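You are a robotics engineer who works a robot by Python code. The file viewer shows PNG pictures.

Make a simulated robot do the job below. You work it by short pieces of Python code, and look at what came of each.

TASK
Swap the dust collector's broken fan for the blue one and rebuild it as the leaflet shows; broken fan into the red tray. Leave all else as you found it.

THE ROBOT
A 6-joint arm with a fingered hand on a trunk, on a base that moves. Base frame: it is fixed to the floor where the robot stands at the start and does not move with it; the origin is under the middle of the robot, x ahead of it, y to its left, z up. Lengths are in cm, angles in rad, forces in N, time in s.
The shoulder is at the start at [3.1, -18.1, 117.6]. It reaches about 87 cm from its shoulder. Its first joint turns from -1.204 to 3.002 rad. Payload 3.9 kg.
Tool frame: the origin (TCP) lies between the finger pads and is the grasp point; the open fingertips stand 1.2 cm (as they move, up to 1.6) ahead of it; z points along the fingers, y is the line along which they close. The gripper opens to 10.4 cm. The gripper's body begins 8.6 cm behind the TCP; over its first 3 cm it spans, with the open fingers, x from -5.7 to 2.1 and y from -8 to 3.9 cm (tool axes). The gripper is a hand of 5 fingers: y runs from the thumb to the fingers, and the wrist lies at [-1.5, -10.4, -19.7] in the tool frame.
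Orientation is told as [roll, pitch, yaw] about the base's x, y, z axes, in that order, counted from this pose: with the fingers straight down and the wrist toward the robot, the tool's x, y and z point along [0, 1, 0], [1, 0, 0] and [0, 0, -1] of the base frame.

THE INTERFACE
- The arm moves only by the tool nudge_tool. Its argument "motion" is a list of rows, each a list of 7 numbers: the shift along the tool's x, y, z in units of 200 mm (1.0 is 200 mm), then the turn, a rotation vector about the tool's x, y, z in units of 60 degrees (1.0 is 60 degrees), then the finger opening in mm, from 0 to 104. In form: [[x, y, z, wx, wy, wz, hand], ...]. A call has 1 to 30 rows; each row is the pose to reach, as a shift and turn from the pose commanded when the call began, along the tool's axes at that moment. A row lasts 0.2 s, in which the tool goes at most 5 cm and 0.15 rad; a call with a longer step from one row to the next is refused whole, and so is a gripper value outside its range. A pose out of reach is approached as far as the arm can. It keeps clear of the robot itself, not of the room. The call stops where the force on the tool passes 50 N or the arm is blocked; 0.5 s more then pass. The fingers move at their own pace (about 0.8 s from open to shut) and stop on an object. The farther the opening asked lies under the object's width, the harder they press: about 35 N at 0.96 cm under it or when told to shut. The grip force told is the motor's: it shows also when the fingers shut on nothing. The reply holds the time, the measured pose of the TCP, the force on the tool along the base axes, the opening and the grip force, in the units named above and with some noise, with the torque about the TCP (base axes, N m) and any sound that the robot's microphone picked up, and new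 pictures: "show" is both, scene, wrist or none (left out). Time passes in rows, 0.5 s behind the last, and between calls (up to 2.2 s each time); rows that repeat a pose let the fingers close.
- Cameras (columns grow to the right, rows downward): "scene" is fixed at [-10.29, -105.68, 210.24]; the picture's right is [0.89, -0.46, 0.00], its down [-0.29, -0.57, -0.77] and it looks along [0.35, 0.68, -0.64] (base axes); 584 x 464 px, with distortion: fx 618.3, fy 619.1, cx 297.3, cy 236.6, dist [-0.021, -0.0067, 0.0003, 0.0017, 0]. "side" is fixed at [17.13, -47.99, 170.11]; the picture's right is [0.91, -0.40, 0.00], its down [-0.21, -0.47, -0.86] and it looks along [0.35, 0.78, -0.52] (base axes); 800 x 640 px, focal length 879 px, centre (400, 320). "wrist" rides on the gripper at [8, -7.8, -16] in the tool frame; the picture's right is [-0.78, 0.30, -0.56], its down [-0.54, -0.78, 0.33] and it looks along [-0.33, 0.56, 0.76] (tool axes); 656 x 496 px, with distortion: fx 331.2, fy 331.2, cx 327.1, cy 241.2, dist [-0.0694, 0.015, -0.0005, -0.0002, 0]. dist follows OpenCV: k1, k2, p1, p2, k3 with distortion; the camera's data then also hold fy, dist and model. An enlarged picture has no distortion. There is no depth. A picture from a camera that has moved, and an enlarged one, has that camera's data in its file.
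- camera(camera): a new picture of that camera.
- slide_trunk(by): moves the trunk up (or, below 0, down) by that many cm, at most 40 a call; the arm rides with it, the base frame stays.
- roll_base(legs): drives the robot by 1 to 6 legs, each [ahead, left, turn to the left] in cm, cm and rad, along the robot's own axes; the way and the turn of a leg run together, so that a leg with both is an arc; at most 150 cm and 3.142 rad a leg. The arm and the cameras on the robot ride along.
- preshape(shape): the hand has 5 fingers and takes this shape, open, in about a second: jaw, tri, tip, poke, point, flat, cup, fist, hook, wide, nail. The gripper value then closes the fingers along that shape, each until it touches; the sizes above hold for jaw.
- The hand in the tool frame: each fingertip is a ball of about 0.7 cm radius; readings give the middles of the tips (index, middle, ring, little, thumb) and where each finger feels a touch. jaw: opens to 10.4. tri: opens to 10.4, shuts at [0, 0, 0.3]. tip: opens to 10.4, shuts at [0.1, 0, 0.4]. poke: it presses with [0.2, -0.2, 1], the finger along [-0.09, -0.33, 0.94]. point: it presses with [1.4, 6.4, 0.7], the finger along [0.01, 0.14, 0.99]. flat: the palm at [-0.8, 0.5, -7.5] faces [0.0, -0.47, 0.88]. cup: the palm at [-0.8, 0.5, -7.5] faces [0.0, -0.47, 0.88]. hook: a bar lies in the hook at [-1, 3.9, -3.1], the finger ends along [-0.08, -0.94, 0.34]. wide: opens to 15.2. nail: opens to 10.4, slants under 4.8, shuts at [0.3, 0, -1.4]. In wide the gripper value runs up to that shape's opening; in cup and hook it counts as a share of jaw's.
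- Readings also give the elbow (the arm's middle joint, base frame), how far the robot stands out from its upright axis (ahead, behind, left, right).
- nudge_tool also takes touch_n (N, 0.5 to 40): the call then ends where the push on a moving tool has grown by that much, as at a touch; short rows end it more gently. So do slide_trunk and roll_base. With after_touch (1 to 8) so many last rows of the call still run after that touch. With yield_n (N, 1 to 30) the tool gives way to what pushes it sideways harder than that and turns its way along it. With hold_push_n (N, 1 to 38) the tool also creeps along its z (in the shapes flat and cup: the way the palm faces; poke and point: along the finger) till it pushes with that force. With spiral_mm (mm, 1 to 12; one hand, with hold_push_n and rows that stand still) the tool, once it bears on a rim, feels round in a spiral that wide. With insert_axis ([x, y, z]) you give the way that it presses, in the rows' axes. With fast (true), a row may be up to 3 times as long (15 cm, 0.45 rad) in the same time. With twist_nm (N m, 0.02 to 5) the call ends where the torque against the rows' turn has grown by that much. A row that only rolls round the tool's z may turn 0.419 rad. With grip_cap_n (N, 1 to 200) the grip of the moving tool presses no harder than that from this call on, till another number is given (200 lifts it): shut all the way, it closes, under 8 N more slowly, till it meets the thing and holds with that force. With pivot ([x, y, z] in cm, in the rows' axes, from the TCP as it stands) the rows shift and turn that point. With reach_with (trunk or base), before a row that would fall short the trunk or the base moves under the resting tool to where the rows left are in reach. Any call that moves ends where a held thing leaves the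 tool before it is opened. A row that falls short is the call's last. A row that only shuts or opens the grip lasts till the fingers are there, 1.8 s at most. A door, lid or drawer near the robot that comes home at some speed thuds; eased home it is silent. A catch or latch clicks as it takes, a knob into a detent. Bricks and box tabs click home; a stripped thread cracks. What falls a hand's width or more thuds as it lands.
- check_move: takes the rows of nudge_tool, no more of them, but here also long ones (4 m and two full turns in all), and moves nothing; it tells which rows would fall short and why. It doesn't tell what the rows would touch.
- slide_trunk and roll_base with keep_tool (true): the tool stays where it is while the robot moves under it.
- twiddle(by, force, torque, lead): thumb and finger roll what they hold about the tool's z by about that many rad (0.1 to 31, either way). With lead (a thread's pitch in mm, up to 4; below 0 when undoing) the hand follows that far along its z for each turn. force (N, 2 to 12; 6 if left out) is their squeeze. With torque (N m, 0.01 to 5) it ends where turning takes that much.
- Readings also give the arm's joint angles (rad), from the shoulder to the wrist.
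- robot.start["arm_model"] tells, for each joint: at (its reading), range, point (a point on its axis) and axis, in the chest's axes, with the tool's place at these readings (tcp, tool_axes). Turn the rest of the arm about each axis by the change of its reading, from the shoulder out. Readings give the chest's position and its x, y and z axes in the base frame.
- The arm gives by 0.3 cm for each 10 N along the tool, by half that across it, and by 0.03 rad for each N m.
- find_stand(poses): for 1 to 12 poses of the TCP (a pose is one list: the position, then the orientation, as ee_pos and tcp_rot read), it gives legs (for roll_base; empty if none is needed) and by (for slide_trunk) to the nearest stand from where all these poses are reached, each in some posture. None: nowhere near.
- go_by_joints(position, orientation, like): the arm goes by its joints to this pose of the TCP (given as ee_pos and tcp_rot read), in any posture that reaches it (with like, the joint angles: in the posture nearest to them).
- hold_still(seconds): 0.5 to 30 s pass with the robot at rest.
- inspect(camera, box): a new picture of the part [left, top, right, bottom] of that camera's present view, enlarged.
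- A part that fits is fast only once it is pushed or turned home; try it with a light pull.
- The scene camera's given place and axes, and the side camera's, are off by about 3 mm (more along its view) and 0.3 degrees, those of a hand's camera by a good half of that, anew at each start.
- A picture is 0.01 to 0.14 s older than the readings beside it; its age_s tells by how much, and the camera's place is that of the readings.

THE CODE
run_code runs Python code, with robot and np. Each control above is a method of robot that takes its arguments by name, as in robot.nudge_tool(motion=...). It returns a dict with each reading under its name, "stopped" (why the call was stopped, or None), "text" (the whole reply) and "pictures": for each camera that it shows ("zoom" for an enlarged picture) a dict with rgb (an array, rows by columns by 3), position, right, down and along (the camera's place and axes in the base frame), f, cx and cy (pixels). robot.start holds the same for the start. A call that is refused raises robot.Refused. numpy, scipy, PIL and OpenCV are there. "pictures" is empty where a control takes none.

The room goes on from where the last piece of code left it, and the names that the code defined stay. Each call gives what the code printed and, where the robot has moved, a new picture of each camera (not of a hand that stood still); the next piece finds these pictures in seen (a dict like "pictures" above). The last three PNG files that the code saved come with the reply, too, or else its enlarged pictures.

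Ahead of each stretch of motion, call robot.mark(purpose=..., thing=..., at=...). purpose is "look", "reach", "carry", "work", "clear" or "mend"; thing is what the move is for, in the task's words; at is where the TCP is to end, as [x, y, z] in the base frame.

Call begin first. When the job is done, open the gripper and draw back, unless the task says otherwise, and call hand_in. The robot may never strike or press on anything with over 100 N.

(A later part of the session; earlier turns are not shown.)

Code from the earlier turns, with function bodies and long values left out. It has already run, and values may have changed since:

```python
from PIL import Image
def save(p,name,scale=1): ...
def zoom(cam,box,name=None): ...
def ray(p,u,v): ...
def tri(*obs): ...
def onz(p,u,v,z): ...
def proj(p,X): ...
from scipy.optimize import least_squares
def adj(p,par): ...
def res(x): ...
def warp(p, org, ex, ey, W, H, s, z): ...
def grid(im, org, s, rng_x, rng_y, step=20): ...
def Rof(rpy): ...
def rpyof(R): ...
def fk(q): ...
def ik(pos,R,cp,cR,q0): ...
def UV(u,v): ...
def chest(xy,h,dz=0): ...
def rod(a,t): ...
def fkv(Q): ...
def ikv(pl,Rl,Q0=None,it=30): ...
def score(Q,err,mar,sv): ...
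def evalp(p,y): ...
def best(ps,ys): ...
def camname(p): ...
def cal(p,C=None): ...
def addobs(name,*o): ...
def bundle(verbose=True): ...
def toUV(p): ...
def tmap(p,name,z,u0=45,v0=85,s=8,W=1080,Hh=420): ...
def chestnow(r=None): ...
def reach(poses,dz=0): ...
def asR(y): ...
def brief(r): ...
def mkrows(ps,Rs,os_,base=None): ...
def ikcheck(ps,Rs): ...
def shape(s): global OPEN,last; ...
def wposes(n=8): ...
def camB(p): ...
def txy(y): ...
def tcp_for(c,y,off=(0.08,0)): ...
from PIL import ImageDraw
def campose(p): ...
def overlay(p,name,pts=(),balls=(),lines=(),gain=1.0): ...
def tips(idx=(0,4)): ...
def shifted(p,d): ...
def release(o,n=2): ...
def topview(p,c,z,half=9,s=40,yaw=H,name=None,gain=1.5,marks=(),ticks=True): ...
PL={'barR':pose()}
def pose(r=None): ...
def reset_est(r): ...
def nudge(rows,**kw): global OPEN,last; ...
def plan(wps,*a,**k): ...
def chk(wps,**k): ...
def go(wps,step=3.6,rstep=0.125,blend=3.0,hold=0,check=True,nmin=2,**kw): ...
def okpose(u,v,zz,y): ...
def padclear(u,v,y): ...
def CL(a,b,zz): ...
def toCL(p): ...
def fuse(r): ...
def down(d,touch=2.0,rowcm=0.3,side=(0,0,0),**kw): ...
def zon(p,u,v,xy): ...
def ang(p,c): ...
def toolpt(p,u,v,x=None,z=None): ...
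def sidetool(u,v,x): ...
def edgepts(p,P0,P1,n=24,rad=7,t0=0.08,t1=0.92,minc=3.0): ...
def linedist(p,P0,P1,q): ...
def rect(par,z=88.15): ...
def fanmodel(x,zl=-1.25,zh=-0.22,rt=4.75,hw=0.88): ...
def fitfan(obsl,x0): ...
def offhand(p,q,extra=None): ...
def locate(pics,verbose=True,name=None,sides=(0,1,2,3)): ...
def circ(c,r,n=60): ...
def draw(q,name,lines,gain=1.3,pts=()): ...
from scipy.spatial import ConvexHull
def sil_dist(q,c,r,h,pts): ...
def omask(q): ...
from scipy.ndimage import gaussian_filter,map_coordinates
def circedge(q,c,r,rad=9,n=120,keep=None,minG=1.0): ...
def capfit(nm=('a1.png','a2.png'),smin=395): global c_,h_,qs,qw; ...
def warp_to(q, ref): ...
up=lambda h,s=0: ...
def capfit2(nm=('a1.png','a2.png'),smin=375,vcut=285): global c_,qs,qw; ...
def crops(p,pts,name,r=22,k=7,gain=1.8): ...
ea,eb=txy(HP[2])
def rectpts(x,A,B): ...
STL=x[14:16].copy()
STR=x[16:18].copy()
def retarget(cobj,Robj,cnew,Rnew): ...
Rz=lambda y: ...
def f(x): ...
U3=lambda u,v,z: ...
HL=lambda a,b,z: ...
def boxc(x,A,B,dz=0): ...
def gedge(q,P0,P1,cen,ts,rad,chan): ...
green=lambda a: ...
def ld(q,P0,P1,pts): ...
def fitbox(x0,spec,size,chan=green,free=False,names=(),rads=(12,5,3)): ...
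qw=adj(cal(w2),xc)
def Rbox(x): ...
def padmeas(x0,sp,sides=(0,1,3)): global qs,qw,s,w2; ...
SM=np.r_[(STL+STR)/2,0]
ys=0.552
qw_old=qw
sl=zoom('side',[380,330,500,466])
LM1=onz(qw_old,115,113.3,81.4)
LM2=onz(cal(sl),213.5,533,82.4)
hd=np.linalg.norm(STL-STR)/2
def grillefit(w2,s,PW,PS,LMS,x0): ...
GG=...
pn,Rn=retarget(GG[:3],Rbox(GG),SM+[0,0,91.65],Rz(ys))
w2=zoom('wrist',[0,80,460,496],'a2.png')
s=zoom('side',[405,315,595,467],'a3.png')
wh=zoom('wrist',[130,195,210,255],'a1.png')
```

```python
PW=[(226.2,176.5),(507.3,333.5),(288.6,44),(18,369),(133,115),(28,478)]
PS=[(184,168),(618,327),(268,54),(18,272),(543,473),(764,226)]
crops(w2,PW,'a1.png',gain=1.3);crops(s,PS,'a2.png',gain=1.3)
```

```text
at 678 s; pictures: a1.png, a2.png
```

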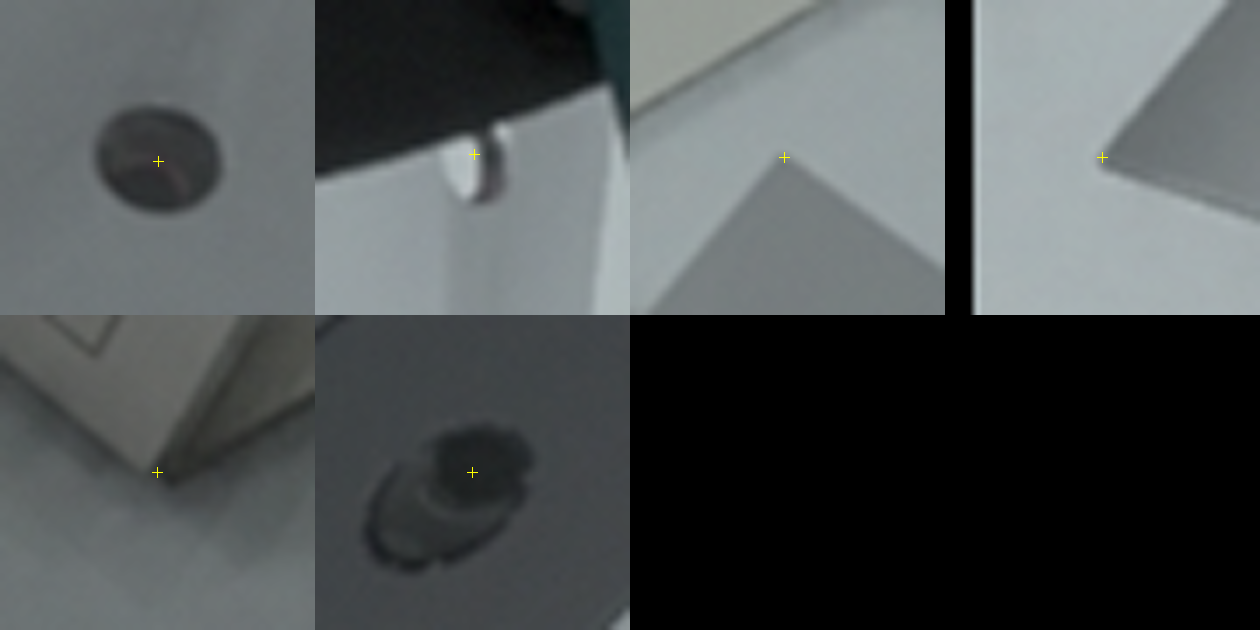

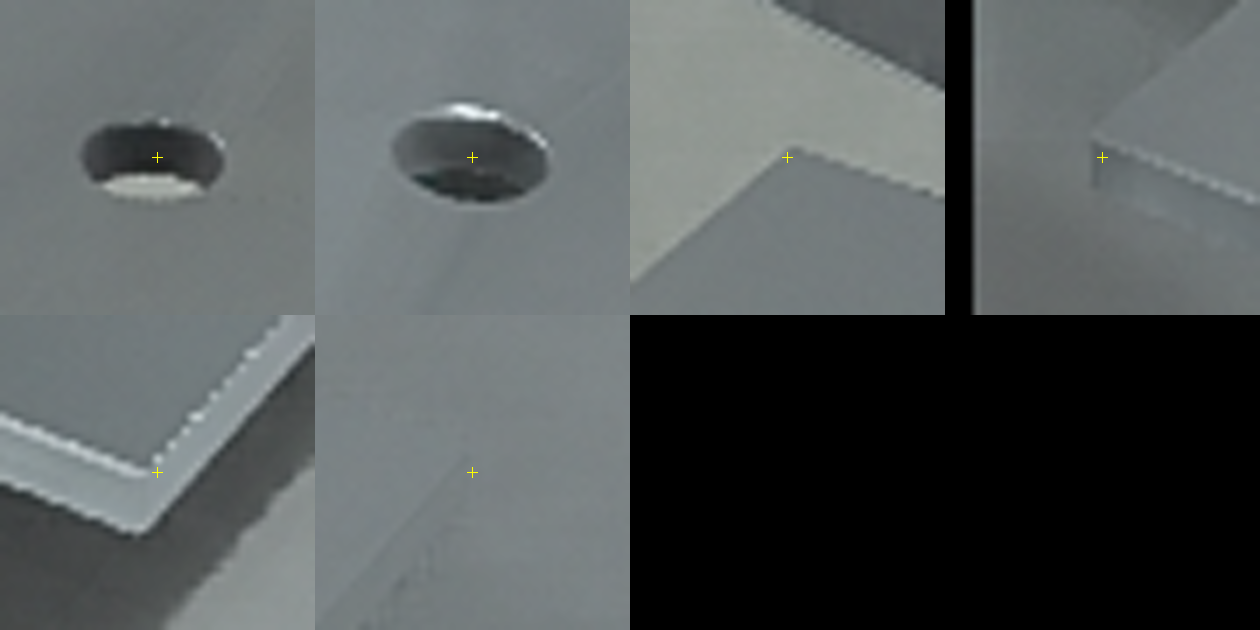

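```python
def conv(pa,uv,pb):
    o,d=ray(pa,*uv);return proj(pb,o+d*20)
hl_=conv(wh,(331,266),w2);st_=conv(wh,(317,290),w2);print(hl_,st_)
hl0=np.array([226.2,176.3])
GG=grillefit(w2,s,{'hl':hl0,'hr':(507.3,334.5),'bl':(288.7,43.7),'fl':(17.6,369.7)},
 {'hl':(183.3,168.1),'hr':(617.8,326.7),'bl':(268.3,52.3),'fl':(16.7,268.7),'fr':(541.3,473.3)},
 [(LM1,(133,116),1.0),(LM2,(29,477.3),1.0),(np.r_[STL,91.0],hl0+st_-hl_,0.25)],np.r_[77.3,49.1,91.6,0,0,0.55])
```

```text
[226.86 176.3 ] [224.85 179.74]
pose [77.2783, 49.0717, 91.6764, -0.0027, -0.0014, 0.5522] corr [-0.12  0.    0.17] half [10.75  9.12] rms 1.08
hl hole-stud a,b,z(top of plate) -0.041 -0.085 0.66
hr hole-stud a,b,z(top of plate) -0.041 -0.081 0.69
at 678 s; pictures: none, as the robot has not moved
```

```python
p0,Rc=pose();pn=p0+0.04*ea+0.08*eb
ps=[pn]+[pn-[0,0,d] for d in (0.12,0.25,0.38,0.5,0.62,0.75,0.9,1.1,1.35,1.65,1.95,2.25,2.55,2.8,3.0,3.15,3.3,3.45,3.6)]
nudge(mkrows(ps,[Rc]*len(ps),[0]*len(ps)),touch_n=1.8)
s=zoom('side',[405,315,595,467],'a3.png')
wh=zoom('wrist',[130,195,210,255],'a1.png')
```

```text
t 682.4 pos [77.36, 49.18, 89.57] rot [0.032, 0.008, 0.546] F [-0.7, -0.7, -2.7] T [0.03, 0.03, -0.01] open 0.98 grip 13.1 stopped stopped in row 19: the force on the tool changed by as much as was asked; the commanded pose now lies on the row's line, as far along as the tool got
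   | touch: [[0.59, 0.9, 0.4], [-0.58, 0.83, 0.27], -, -, [-0.04, -1.23, 0.31]]
   | joints allow a turn about the tool's z of: [2.269, -1.222]
   | stopped in row 19: the force on the tool changed by as much as was asked; the commanded pose now lies on the row's line, as far along as the tool got
   est [77.36 49.2  89.57] [0.03, 0.007, 0.546]
at 682 s; pictures: scene, wrist, side, a3.png, a1.png
```

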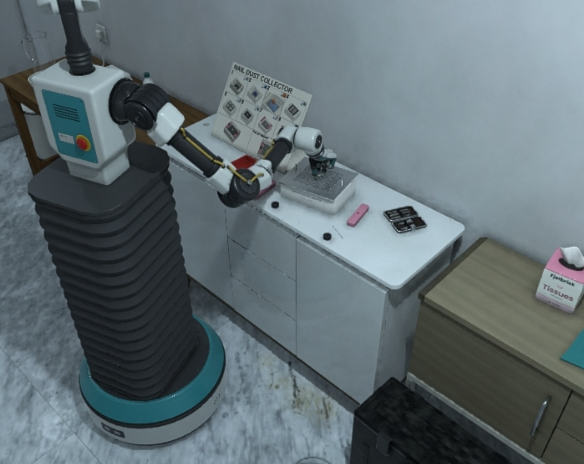

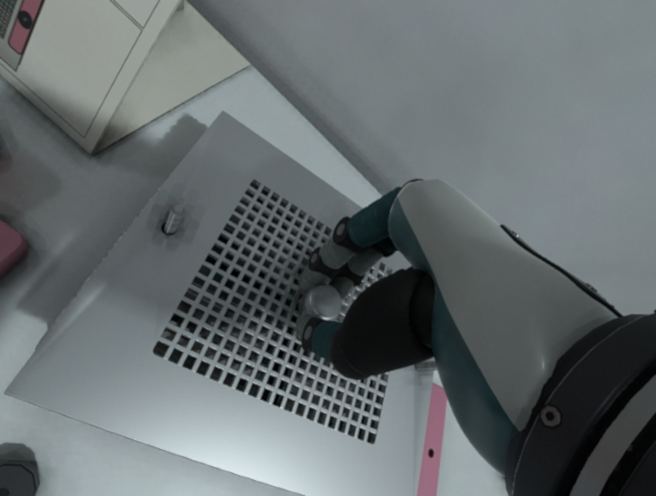

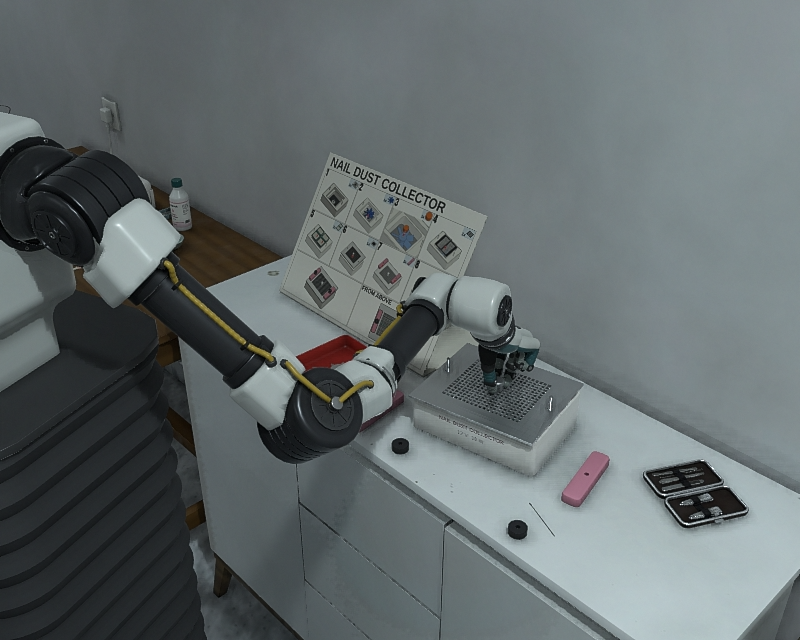

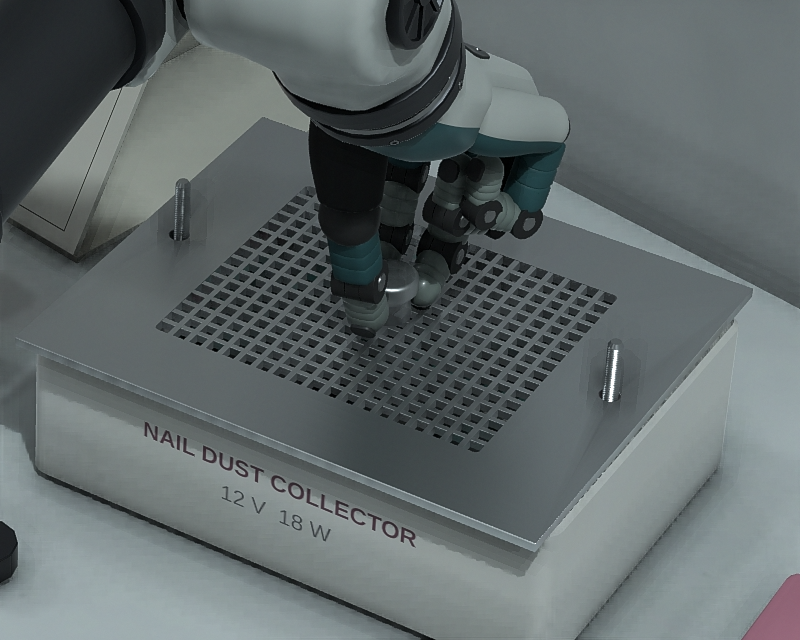

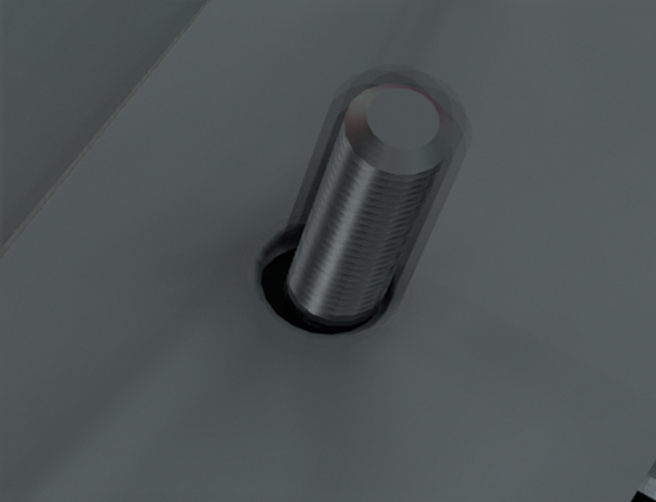

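```python
p0,Rc=pose();pn=p0-[0,0,0.06]
robot.mark(purpose='clear',thing='grille',at=[77.4,49.2,93.5])
nudge(mkrows([pn,pn,pn+[0,0,0.12]],[Rc]*3,[0,37,37]))
sb=zoom('side',[535,430,645,518],'a3.png')
topview(sb,PL['barR'][0],83.0,half=8,s=45,yaw=ys,name='a2.png',gain=1.3)
s=zoom('side',[405,315,595,467],'a1.png')
```

```text
t 684.2 pos [77.34, 49.2, 89.79] rot [0.03, 0.007, 0.544] F [-0.2, -0.4, -0.6] T [0.01, -0.02, -0.03] open 3.7 grip 0.1 stopped None
   | joints allow a turn about the tool's z of: [2.269, -1.222]
   est [77.35 49.2  89.74] [0.03, 0.007, 0.545]
at 684 s; pictures: scene, wrist, side, a3.png, a2.png, a1.png
```

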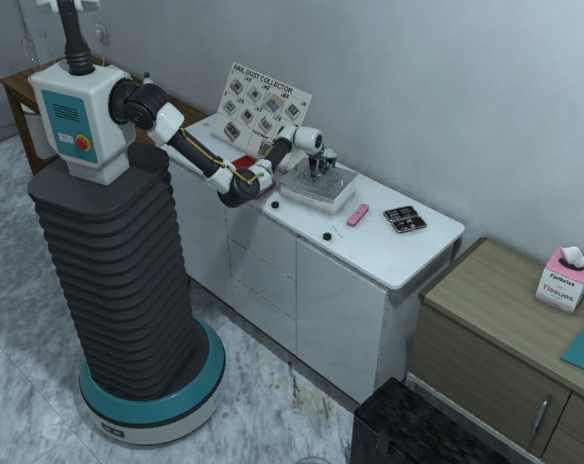

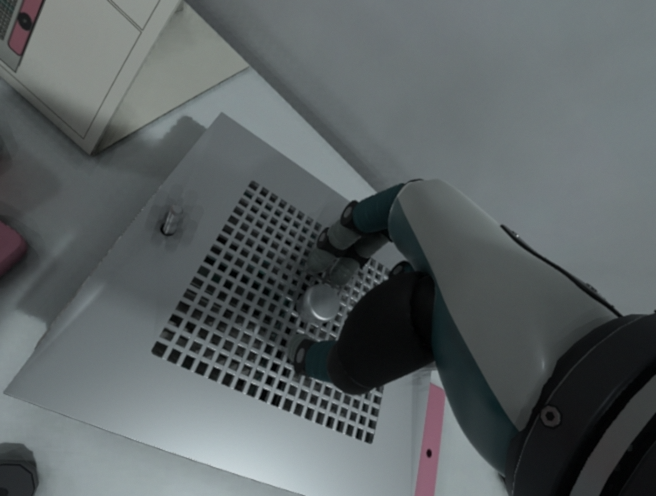

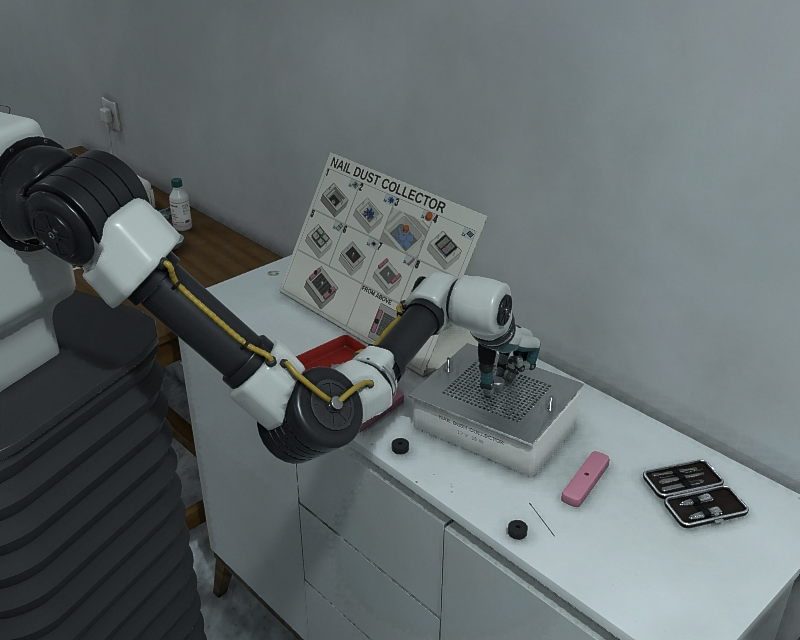

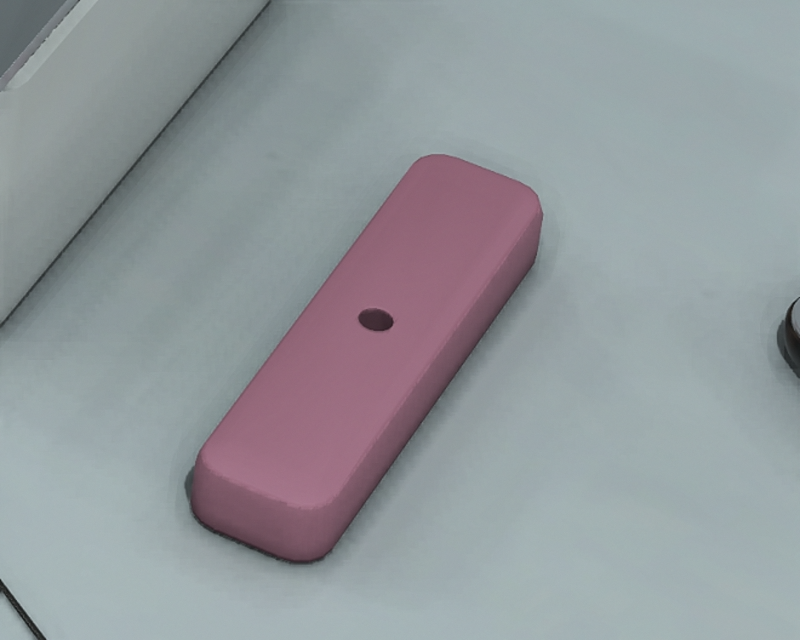

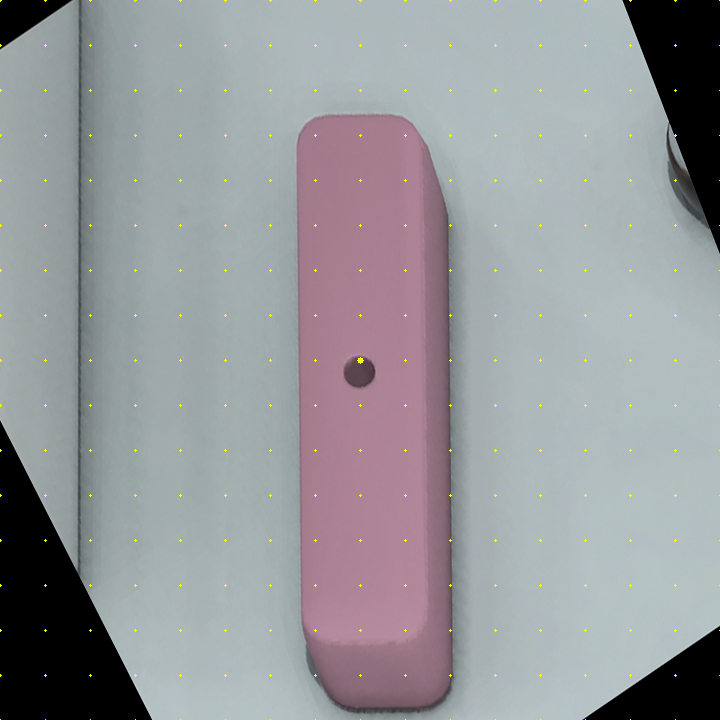

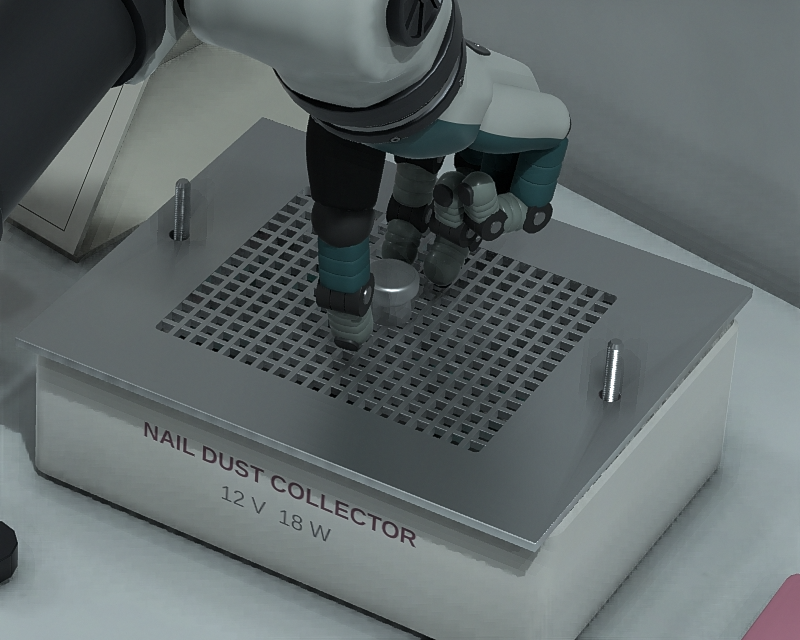

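```python
hbR=onz(cal(sb),376,319.5,83.0);yb=0.56-np.pi/2;ax,ay=txy(yb)
gb=np.r_[hbR[:2],0]+0.12*ay
robot.mark(purpose='reach',thing='right pink bar',at=[float(gb[0]),float(gb[1]),82.45])
p0,Rc=pose()
wps=[(p0+[0,0,2.2],0.545,37),(HL(-2,-0.5,93.8),0.2,40),(HL(-14,-3.3,93.6),-0.85,42),(gb+[0,0,90.5],yb,42),(gb+[0,0,85.0],yb,42)]
go(wps,step=2.6,rstep=0.125,blend=2.0)
w2=zoom('wrist',[200,220,390,380],'a2.png')
sb=zoom('side',[535,430,645,518],'a3.png')
```

```text
t 688.9 pos [82.85, 31.43, 85.12] rot [-0.001, 0.004, -1.008] F [-0.1, 0.6, 0.5] T [-0.02, -0.01, -0.01] open 4.08 grip 0.0 stopped None
   | joints allow a turn about the tool's z of: [0.349, -1.745]
   est [82.87 31.43 85.1 ] [-0.001, 0.003, -1.009]
at 689 s; pictures: scene, wrist, side, a2.png, a3.png
```

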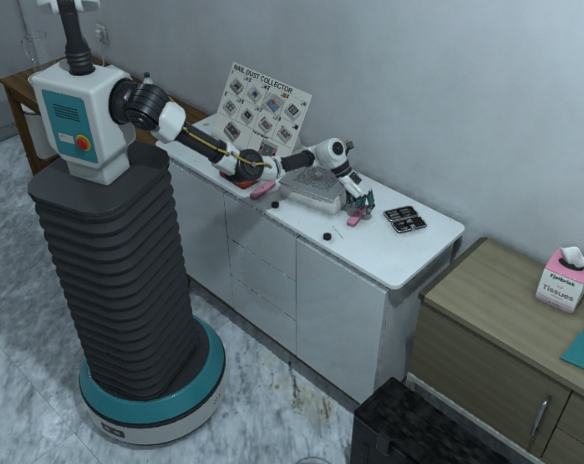

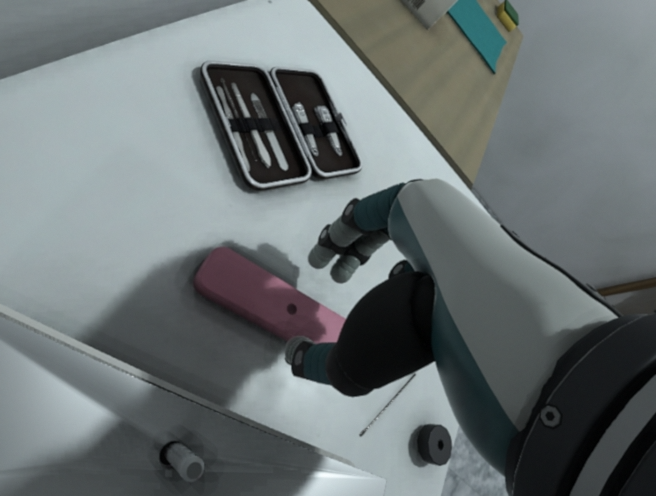

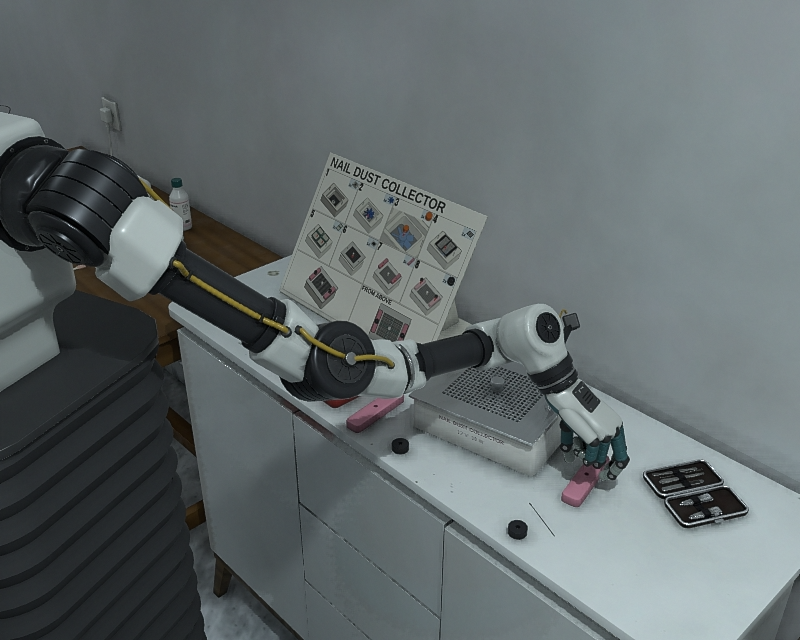

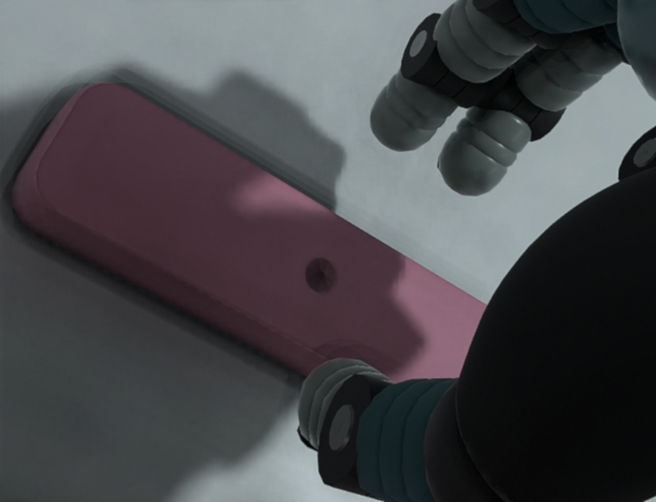

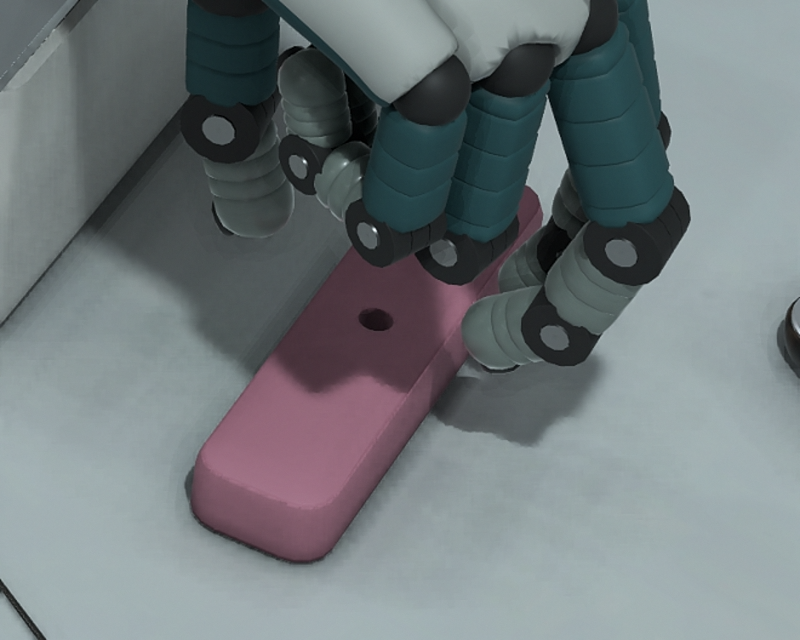

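```python
k3,r_=tri((cal(w2),320.5,274.5),(cal(sb),376,319.5));pp,Rr=campose(w2);print(k3,r_,Rr.T@(k3-pp))
d=k3+0.05*ay-pp;d[2]=0;d=np.clip(d,-0.3,0.3)*0.9
dz=(pp[2]-k3[2])+0.42;print(d,dz)
down(dz,touch=1.8,rowcm=0.4,side=tuple(d))
p0,Rc=pose()
nudge(mkrows([p0]*3,[Rc]*3,[15,15,15]),grip_cap_n=10)
w2=zoom('wrist',[200,220,390,380],'a2.png')
```

```text
[83.19 31.87 82.67] [0.01, 0.01] [ 0.63 -0.16  2.51]
[0.27 0.27 0.  ] 2.9327593999963693
t 691.2 pos [82.98, 31.65, 82.24] rot [-0.001, 0.004, -1.008] F [-0.9, -0.8, 1.1] T [-0.03, -0.04, 0.03] open 4.09 grip 0.1 stopped stopped in row 8: the force on the tool changed by as much as was asked; the commanded pose now lies on the row's line, as far along as the tool got
   | touch: [[1.29, 2.9, 1.23], -, -, -, -]
   | joints allow a turn about the tool's z of: [0.175, -1.571]
   | stopped in row 8: the force on the tool changed by as much as was asked; the commanded pose now lies on the row's line, as far along as the tool got
   est [82.98 31.65 82.24] [-0.001, 0.004, -1.008]
t 693.3 pos [83.03, 31.76, 82.21] rot [-0.001, 0.004, -1.008] F [0.2, -0.8, 1.8] T [0.0, -0.02, 0.0] open 2.58 grip 9.6 stopped None
   | mean force: [0.09, -0.26, 0.65]
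   | touch: [[0.91, 1.65, 0.55], [-0.9, 1.48, 0.3], -, -, [0.01, -1.38, 0.29]]
   | joints allow a turn about the tool's z of: [0.175, -1.571]
   est [82.98 31.65 82.24] [-0.001, 0.004, -1.008]
at 693 s; pictures: scene, wrist, side, a2.png
```

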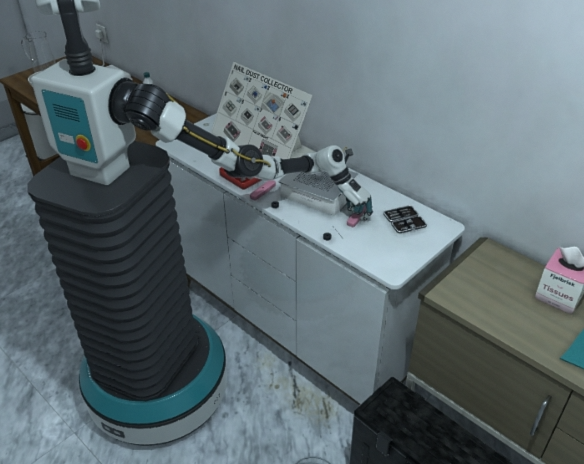

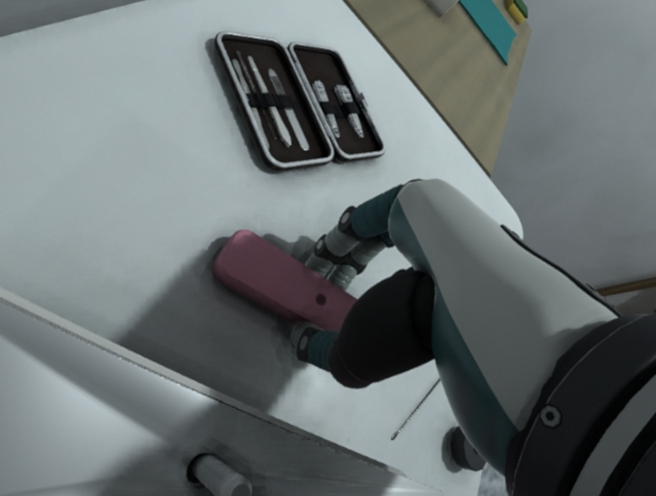

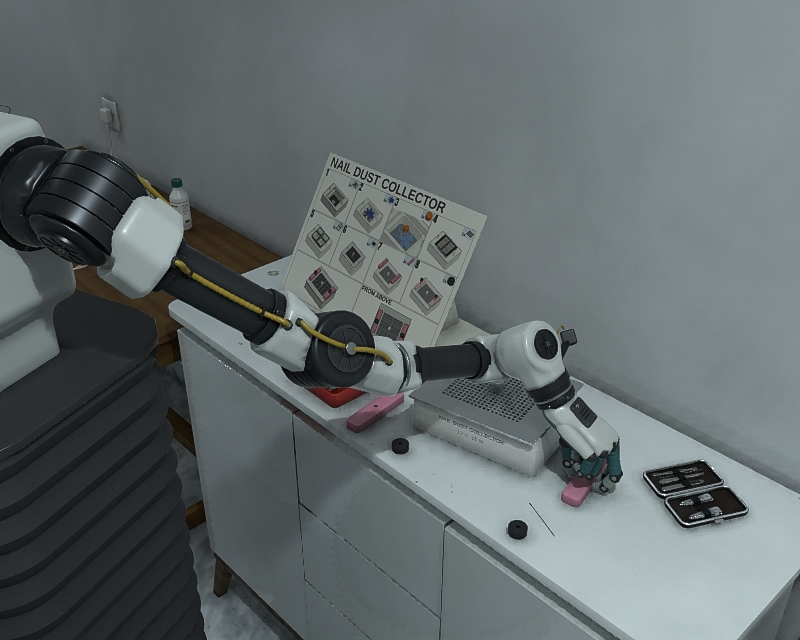

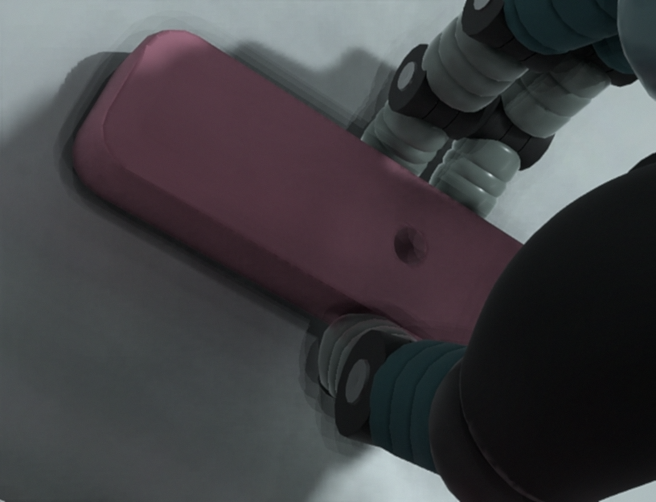

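```python
ht=toolpt(w2,411,245,z=-0.45);print(ht)
yb=ys-np.pi/2;ax,ay=txy(yb)
hv=np.r_[STR,92.6]-ht[0]*ax-ht[1]*ay
robot.mark(purpose='carry',thing='right pink bar',at=[float(hv[0]),float(hv[1]),89.6])
p0,Rc=pose()
wps=[(p0+[0,0,4],yb,None),(p0+0.5*ea+[0,0,10.2],yb,None),(hv*0.6+p0*0.4+[0,0,93.6-(hv[2]*0.6+p0[2]*0.4)],yb,None),(hv+[0,0,0.8],yb,None),(hv,yb,None)]
go(wps,step=2.0,blend=1.5,hold=2)
w2=zoom('wrist',[130,150,470,490],'a2.png')
s=zoom('side',[505,355,605,435],'a3.png')
```

```text
[ 0.38  0.   -0.45]
t 696.2 pos [81.97, 41.27, 92.6] rot [-0.004, 0.001, -1.023] F [0.1, -0.6, -0.5] T [0.0, -0.03, -0.03] open 2.58 grip 9.7 stopped None
   | mean force: [0.49, -0.18, -0.36]
   | touch: [[0.77, 1.44, 0.46], [-0.88, 1.43, 0.32], -, -, [-0.05, -1.4, 0.24]]
   | joints allow a turn about the tool's z of: [0.524, -2.443]
   est [81.94 41.25 92.6 ] [-0.003, 0.001, -1.022]
at 696 s; pictures: scene, wrist, side, a2.png, a3.png
```

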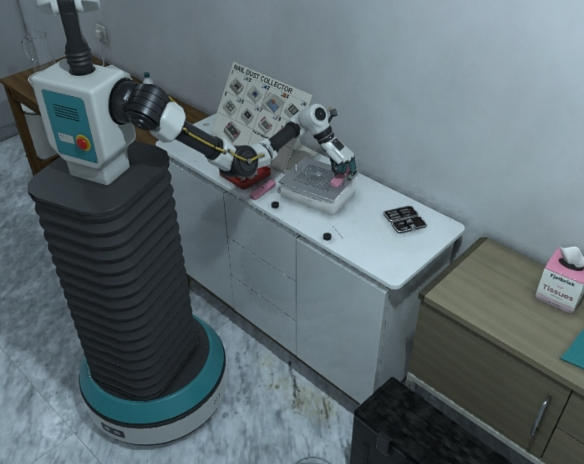

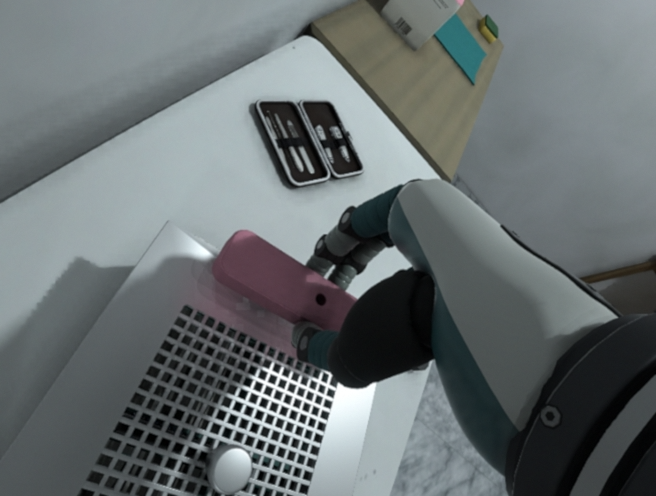

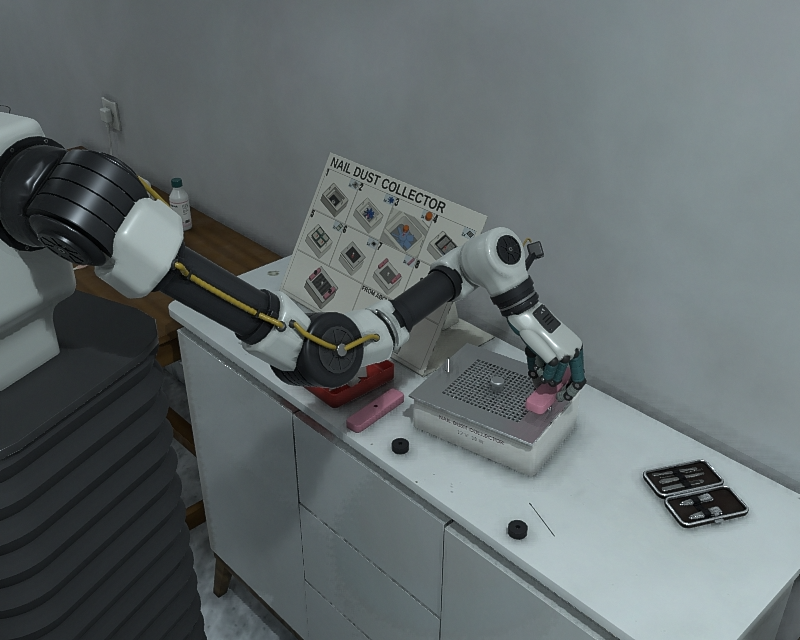

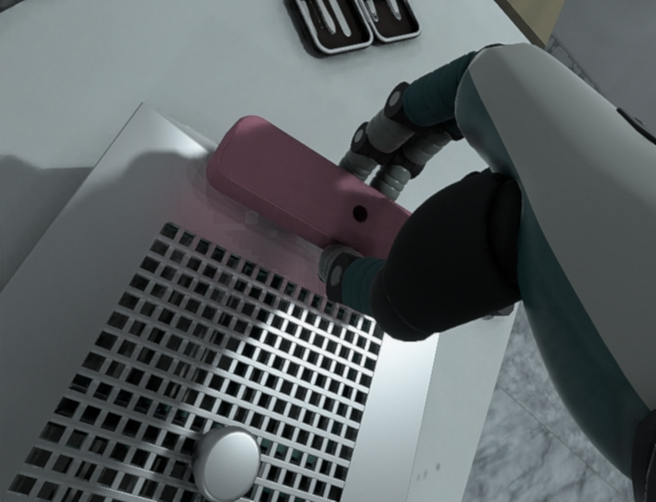

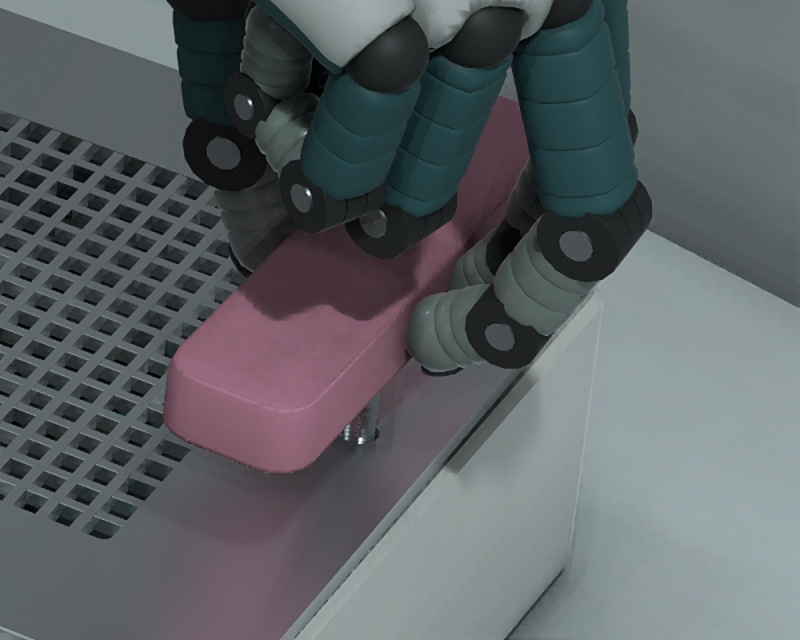

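```python
sG=zoom('side',[405,315,595,467],'a3.png')
crops(sG,[(262,117),(17,340),(537,544),(752,290),(182,180),(178,235),(397,272),(610,398)],'a2.png',gain=1.3)
crops(w2,[(142,102),(360,213),(231,463),(168,221)],'a1.png',gain=1.3,r=40,k=4)
```

```text
at 696 s; pictures: a3.png, a2.png, a1.png
```

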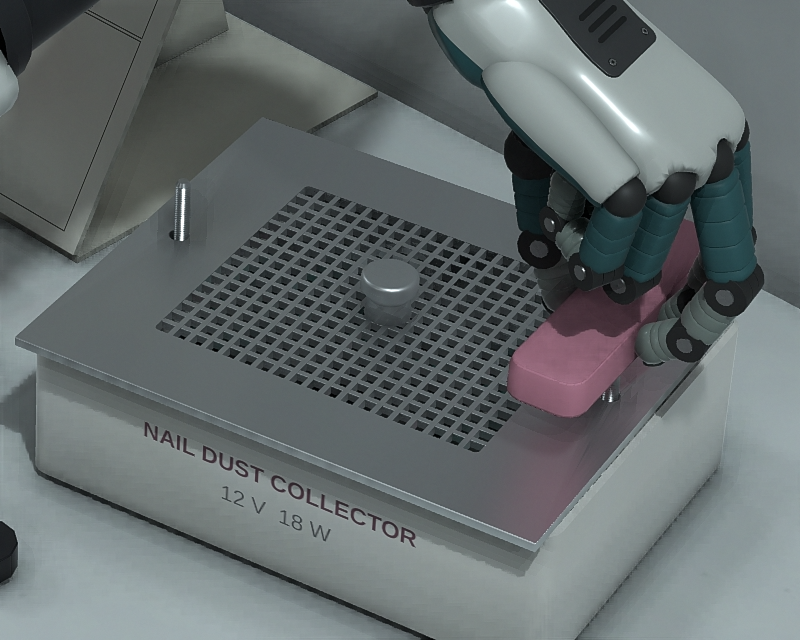

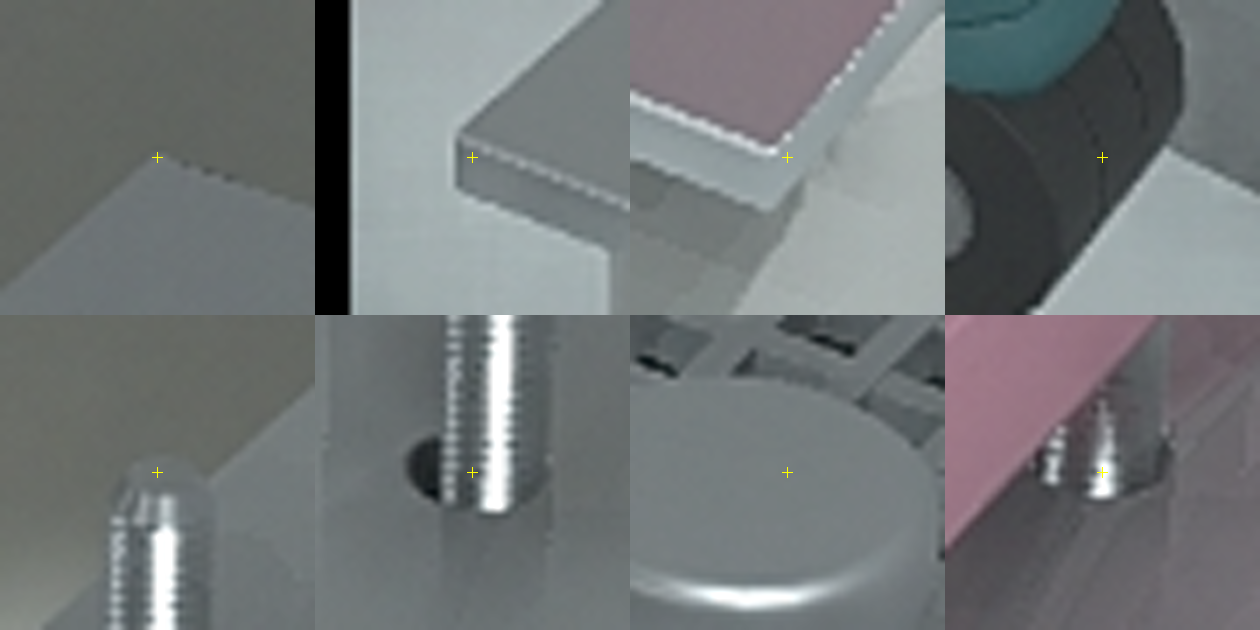

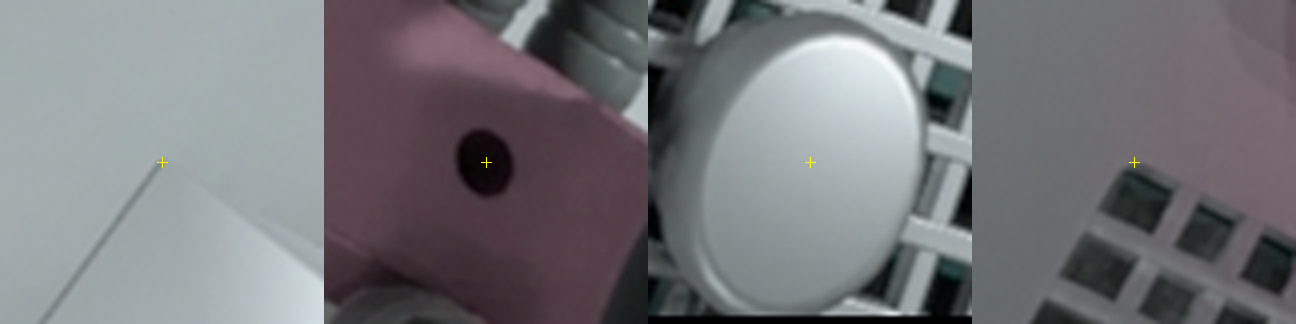

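```python
qs=cal(sG)
GC=[onz(qs,*uv,88.45) for uv in [(262,116.3),(14.8,336.3),(535.3,543.5)]]
gcen=(GC[0]+GC[2])/2;gyaw=np.arctan2(*(GC[0]-GC[1])[1::-1]);gyaw2=np.arctan2(*(GC[1]-GC[2])[1::-1])-np.pi/2
print(gcen,gyaw,gyaw2,np.linalg.norm(GC[0]-GC[1])/2,np.linalg.norm(GC[2]-GC[1])/2,(gcen-SM)@ea,(gcen-SM)@eb)
GP=np.r_[gcen,0,0,(gyaw+gyaw2)/2];GA,GB=np.linalg.norm(GC[2]-GC[1])/2,np.linalg.norm(GC[0]-GC[1])/2
GCn=boxc(GP,GA,GB)
def locate2(p,spec,extra=(),name=None):
    x=np.zeros(6)
    for rad in (7,3):
        E=[offhand(p,edgepts(adj(cal(p),x),GCn[i],GCn[(i+1)%4],n=40,rad=rad,t0=t0,t1=t1)) for i,t0,t1 in spec]
        f=lambda y:np.concatenate([linedist(adj(cal(p),y),GCn[i],GCn[(i+1)%4],e) for (i,_,_),e in zip(spec,E)]+[(proj(adj(cal(p),y),X_)-uv)*wt for X_,uv,wt in extra]+[y[:3]/0.0012,y[3:]/0.12])
        def rho(z):
            r=np.array([np.log1p(z),1/(1+z),-1/(1+z)**2]);r[:,-6:]=np.array([z[-6:],np.ones(6),np.zeros(6)]);return r
        S=least_squares(f,x,loss=rho);x=S.x
    print('corr',(x[:3]*1000).round(1),x[3:].round(3),[len(e) for e in E],'med res',np.median(np.abs(S.fun)).round(2))
    if name:
        q=adj(cal(p),x);im=Image.fromarray(np.asarray(p['rgb']).astype(np.uint8));d=ImageDraw.Draw(im)
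        for i in range(4):
            for t in np.linspace(0,1,80): d.point(tuple(proj(q,GCn[i]+(GCn[(i+1)%4]-GCn[i])*t)),fill=(255,255,0))
        for e in E:
            for u,v in e: d.point((u,v),fill=(255,0,0))
        im.save(name)
    return x
wG=zoom('wrist',[20,170,450,496])
xc=locate2(wG,[(0,0.02,0.7),(3,0.8,0.98),(2,0.55,0.85)],name='a1.png')
KT=onz(qs,391,271.5,90.25);print('knob',KT,proj(adj(cal(w2),xc),np.r_[gcen[:2],90.25]),tri((adj(cal(w2),xc),231,465),(qs,391,271.5)))
```

```text
[77.34 49.28 88.45] 0.5589835189686658 0.5572031751509199 9.142632702259078 10.792856871314685 0.10721191123619135 0.07588795274411637
corr [-0.3 -0.4 -0. ] [ 0.13 -0.2  -0.03] [31, 27, 27] med res 0.3
knob [77.42 49.35 90.25] [227.36 474.38] (array([77.42, 49.14, 90.34]), [0.12, 0.12])
at 696 s; pictures: a1.png
```

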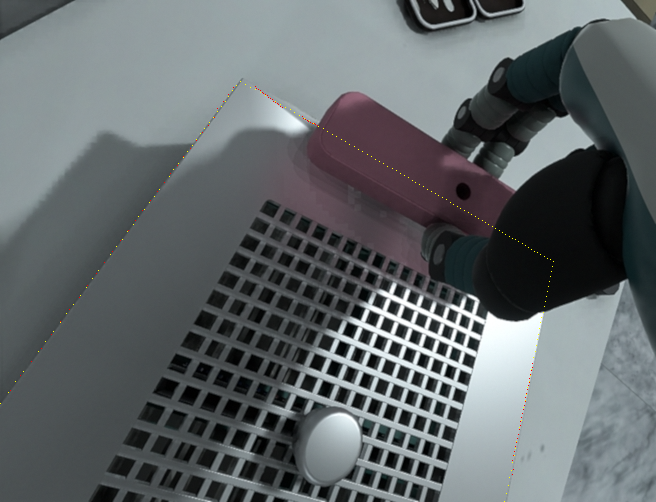

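```python
print(w2['position'],wG['position'])
KT=np.r_[gcen[:2]+[0.01,-0.02],90.33]
ex=[(KT,conv(w2,(231,465),wG),1.5),(GCn[0],conv(w2,(142,101.3),wG),2.0)]
xc=locate2(wG,[(0,0.02,0.7),(2,0.55,0.85)],extra=ex)
qw=adj(cal(w2),xc);print(proj(qw,KT),proj(qw,GCn[0]))
def pmask(q):
    a=gaussian_filter(np.asarray(q['rgb']).astype(float),(0.7,0.7,0));return (a[...,0]-a[...,1])/(a[...,0]+10)
def barpts(x,sz):
    L,W,Hh,rc,e=sz;P=[]
    for dz,ins in((0,e),(0.3*e,0.3*e),(e,0),(Hh-e,0),(Hh-0.3*e,0.3*e),(Hh,e)):
        for sx,sy,t0 in((1,1,0),(-1,1,.5),(-1,-1,1),(1,-1,1.5)):
            t=np.pi*(t0+np.linspace(0,.5,7))
            P.append(np.c_[sx*(L-rc)+(rc-ins)*np.cos(t),sy*(W-rc)+(rc-ins)*np.sin(t),np.full(7,-dz)])
    return x[:3]+np.vstack(P)@Rbox(x).T
def projN(q,P):
    d=P-np.array(q['position']);w_=d@np.array(q['along']);return np.c_[q['cx']+q['f']*(d@np.array(q['right']))/w_,q['cy']+q['f']*(d@np.array(q['down']))/w_]
def hulld(q,P,pts):
    Hh=ConvexHull(projN(q,P));return (pts@Hh.equations[:,:2].T+Hh.equations[:,2]).max(1)
def hulledge(q,P,keep,rad,chan,minG=0.012,step=4):
    a=chan(q);U=projN(q,P);Hh=ConvexHull(U);V=U[Hh.vertices];V=np.vstack([V,V[:1]]);out=[]
    sl_=np.r_[0,np.cumsum(np.linalg.norm(np.diff(V,axis=0),axis=1))]
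    for t in np.arange(0,sl_[-1],step):
        i=np.searchsorted(sl_,t,side='right')-1;dv=V[i+1]-V[i];c=V[i]+dv*(t-sl_[i])/(sl_[i+1]-sl_[i]);dv/=np.linalg.norm(dv);nn=np.array([dv[1],-dv[0]])
        if not keep(*c): continue
        ss=np.arange(-rad,rad+.01,.25);xy=c+ss[:,None]*nn
        if xy.min()<0 or xy[:,0].max()>a.shape[1]-1 or xy[:,1].max()>a.shape[0]-1: continue
        g_=-np.gradient(map_coordinates(a,[xy[:,1],xy[:,0]],order=1))*4;k=np.argmax(g_)
        if 0<k<len(ss)-1 and g_[k]>minG: out.append(xy[k])
    return np.array(out).reshape(-1,2)
# size of the bar from its picture on the table
qt=cal(sb);x=np.r_[83.19,31.87,82.67,0,0,0.56];sz=np.array([5.9,1.4,1.55,0.7,0.15])
keep=lambda u,v:v>385 or (u<345 and v>255) or (u>528 and v<225)
for rad in(10,4):
    E=hulledge(qt,barpts(x,sz),keep,rad,pmask)
    f=lambda y:np.r_[hulld(qt,barpts(np.r_[y[:2],82.67,0,0,y[2]],np.r_[y[3:7],0.15]),E),3*(proj(qt,np.r_[y[:2],82.67])-[376,319.5]),(y[3:7]-[5.9,1.4,1.55,.7])/0.2]
    S=least_squares(f,np.r_[x[:2],x[5],sz[:4]],loss='soft_l1');y=S.x;x=np.r_[y[:2],82.67,0,0,y[2]];sz=np.r_[y[3:7],0.15]
print(x.round(3),sz.round(3),np.abs(S.fun).mean(),len(E));BSZ=sz
def drawhull(q,P,E,name,pts=()):
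    a=np.asarray(q['rgb']).astype(float);a=255*(a/255)**(1/1.3);im=Image.fromarray(a.astype(np.uint8));d=ImageDraw.Draw(im)
    U=projN(q,P);V=U[ConvexHull(U).vertices];d.line([tuple(v) for v in V]+[tuple(V[0])],fill=(255,255,0))
    for u,v in E: d.point((u,v),fill=(0,0,255))
    for X_ in pts:
        u,v=proj(q,X_);d.line([u-5,v,u+5,v],fill=(0,255,0));d.line([u,v-5,u,v+5],fill=(0,255,0))
    im.save(name)
drawhull(qt,barpts(x,sz),E,'a1.png',[x[:3]])
```

```text
[ 84.71  52.11 108.66] [ 84.71  52.11 108.66]
corr [ 0.2 -0.3 -0.3] [ 0.02 -0.03 -0.02] [31, 27] med res 0.24
[231.23 466.78] [142.73 101.28]
[83.04 31.72 82.67  0.    0.    0.56] [5.95 1.49 1.43 0.78 0.15] 0.49003472794574615 177
at 696 s; pictures: a1.png
```

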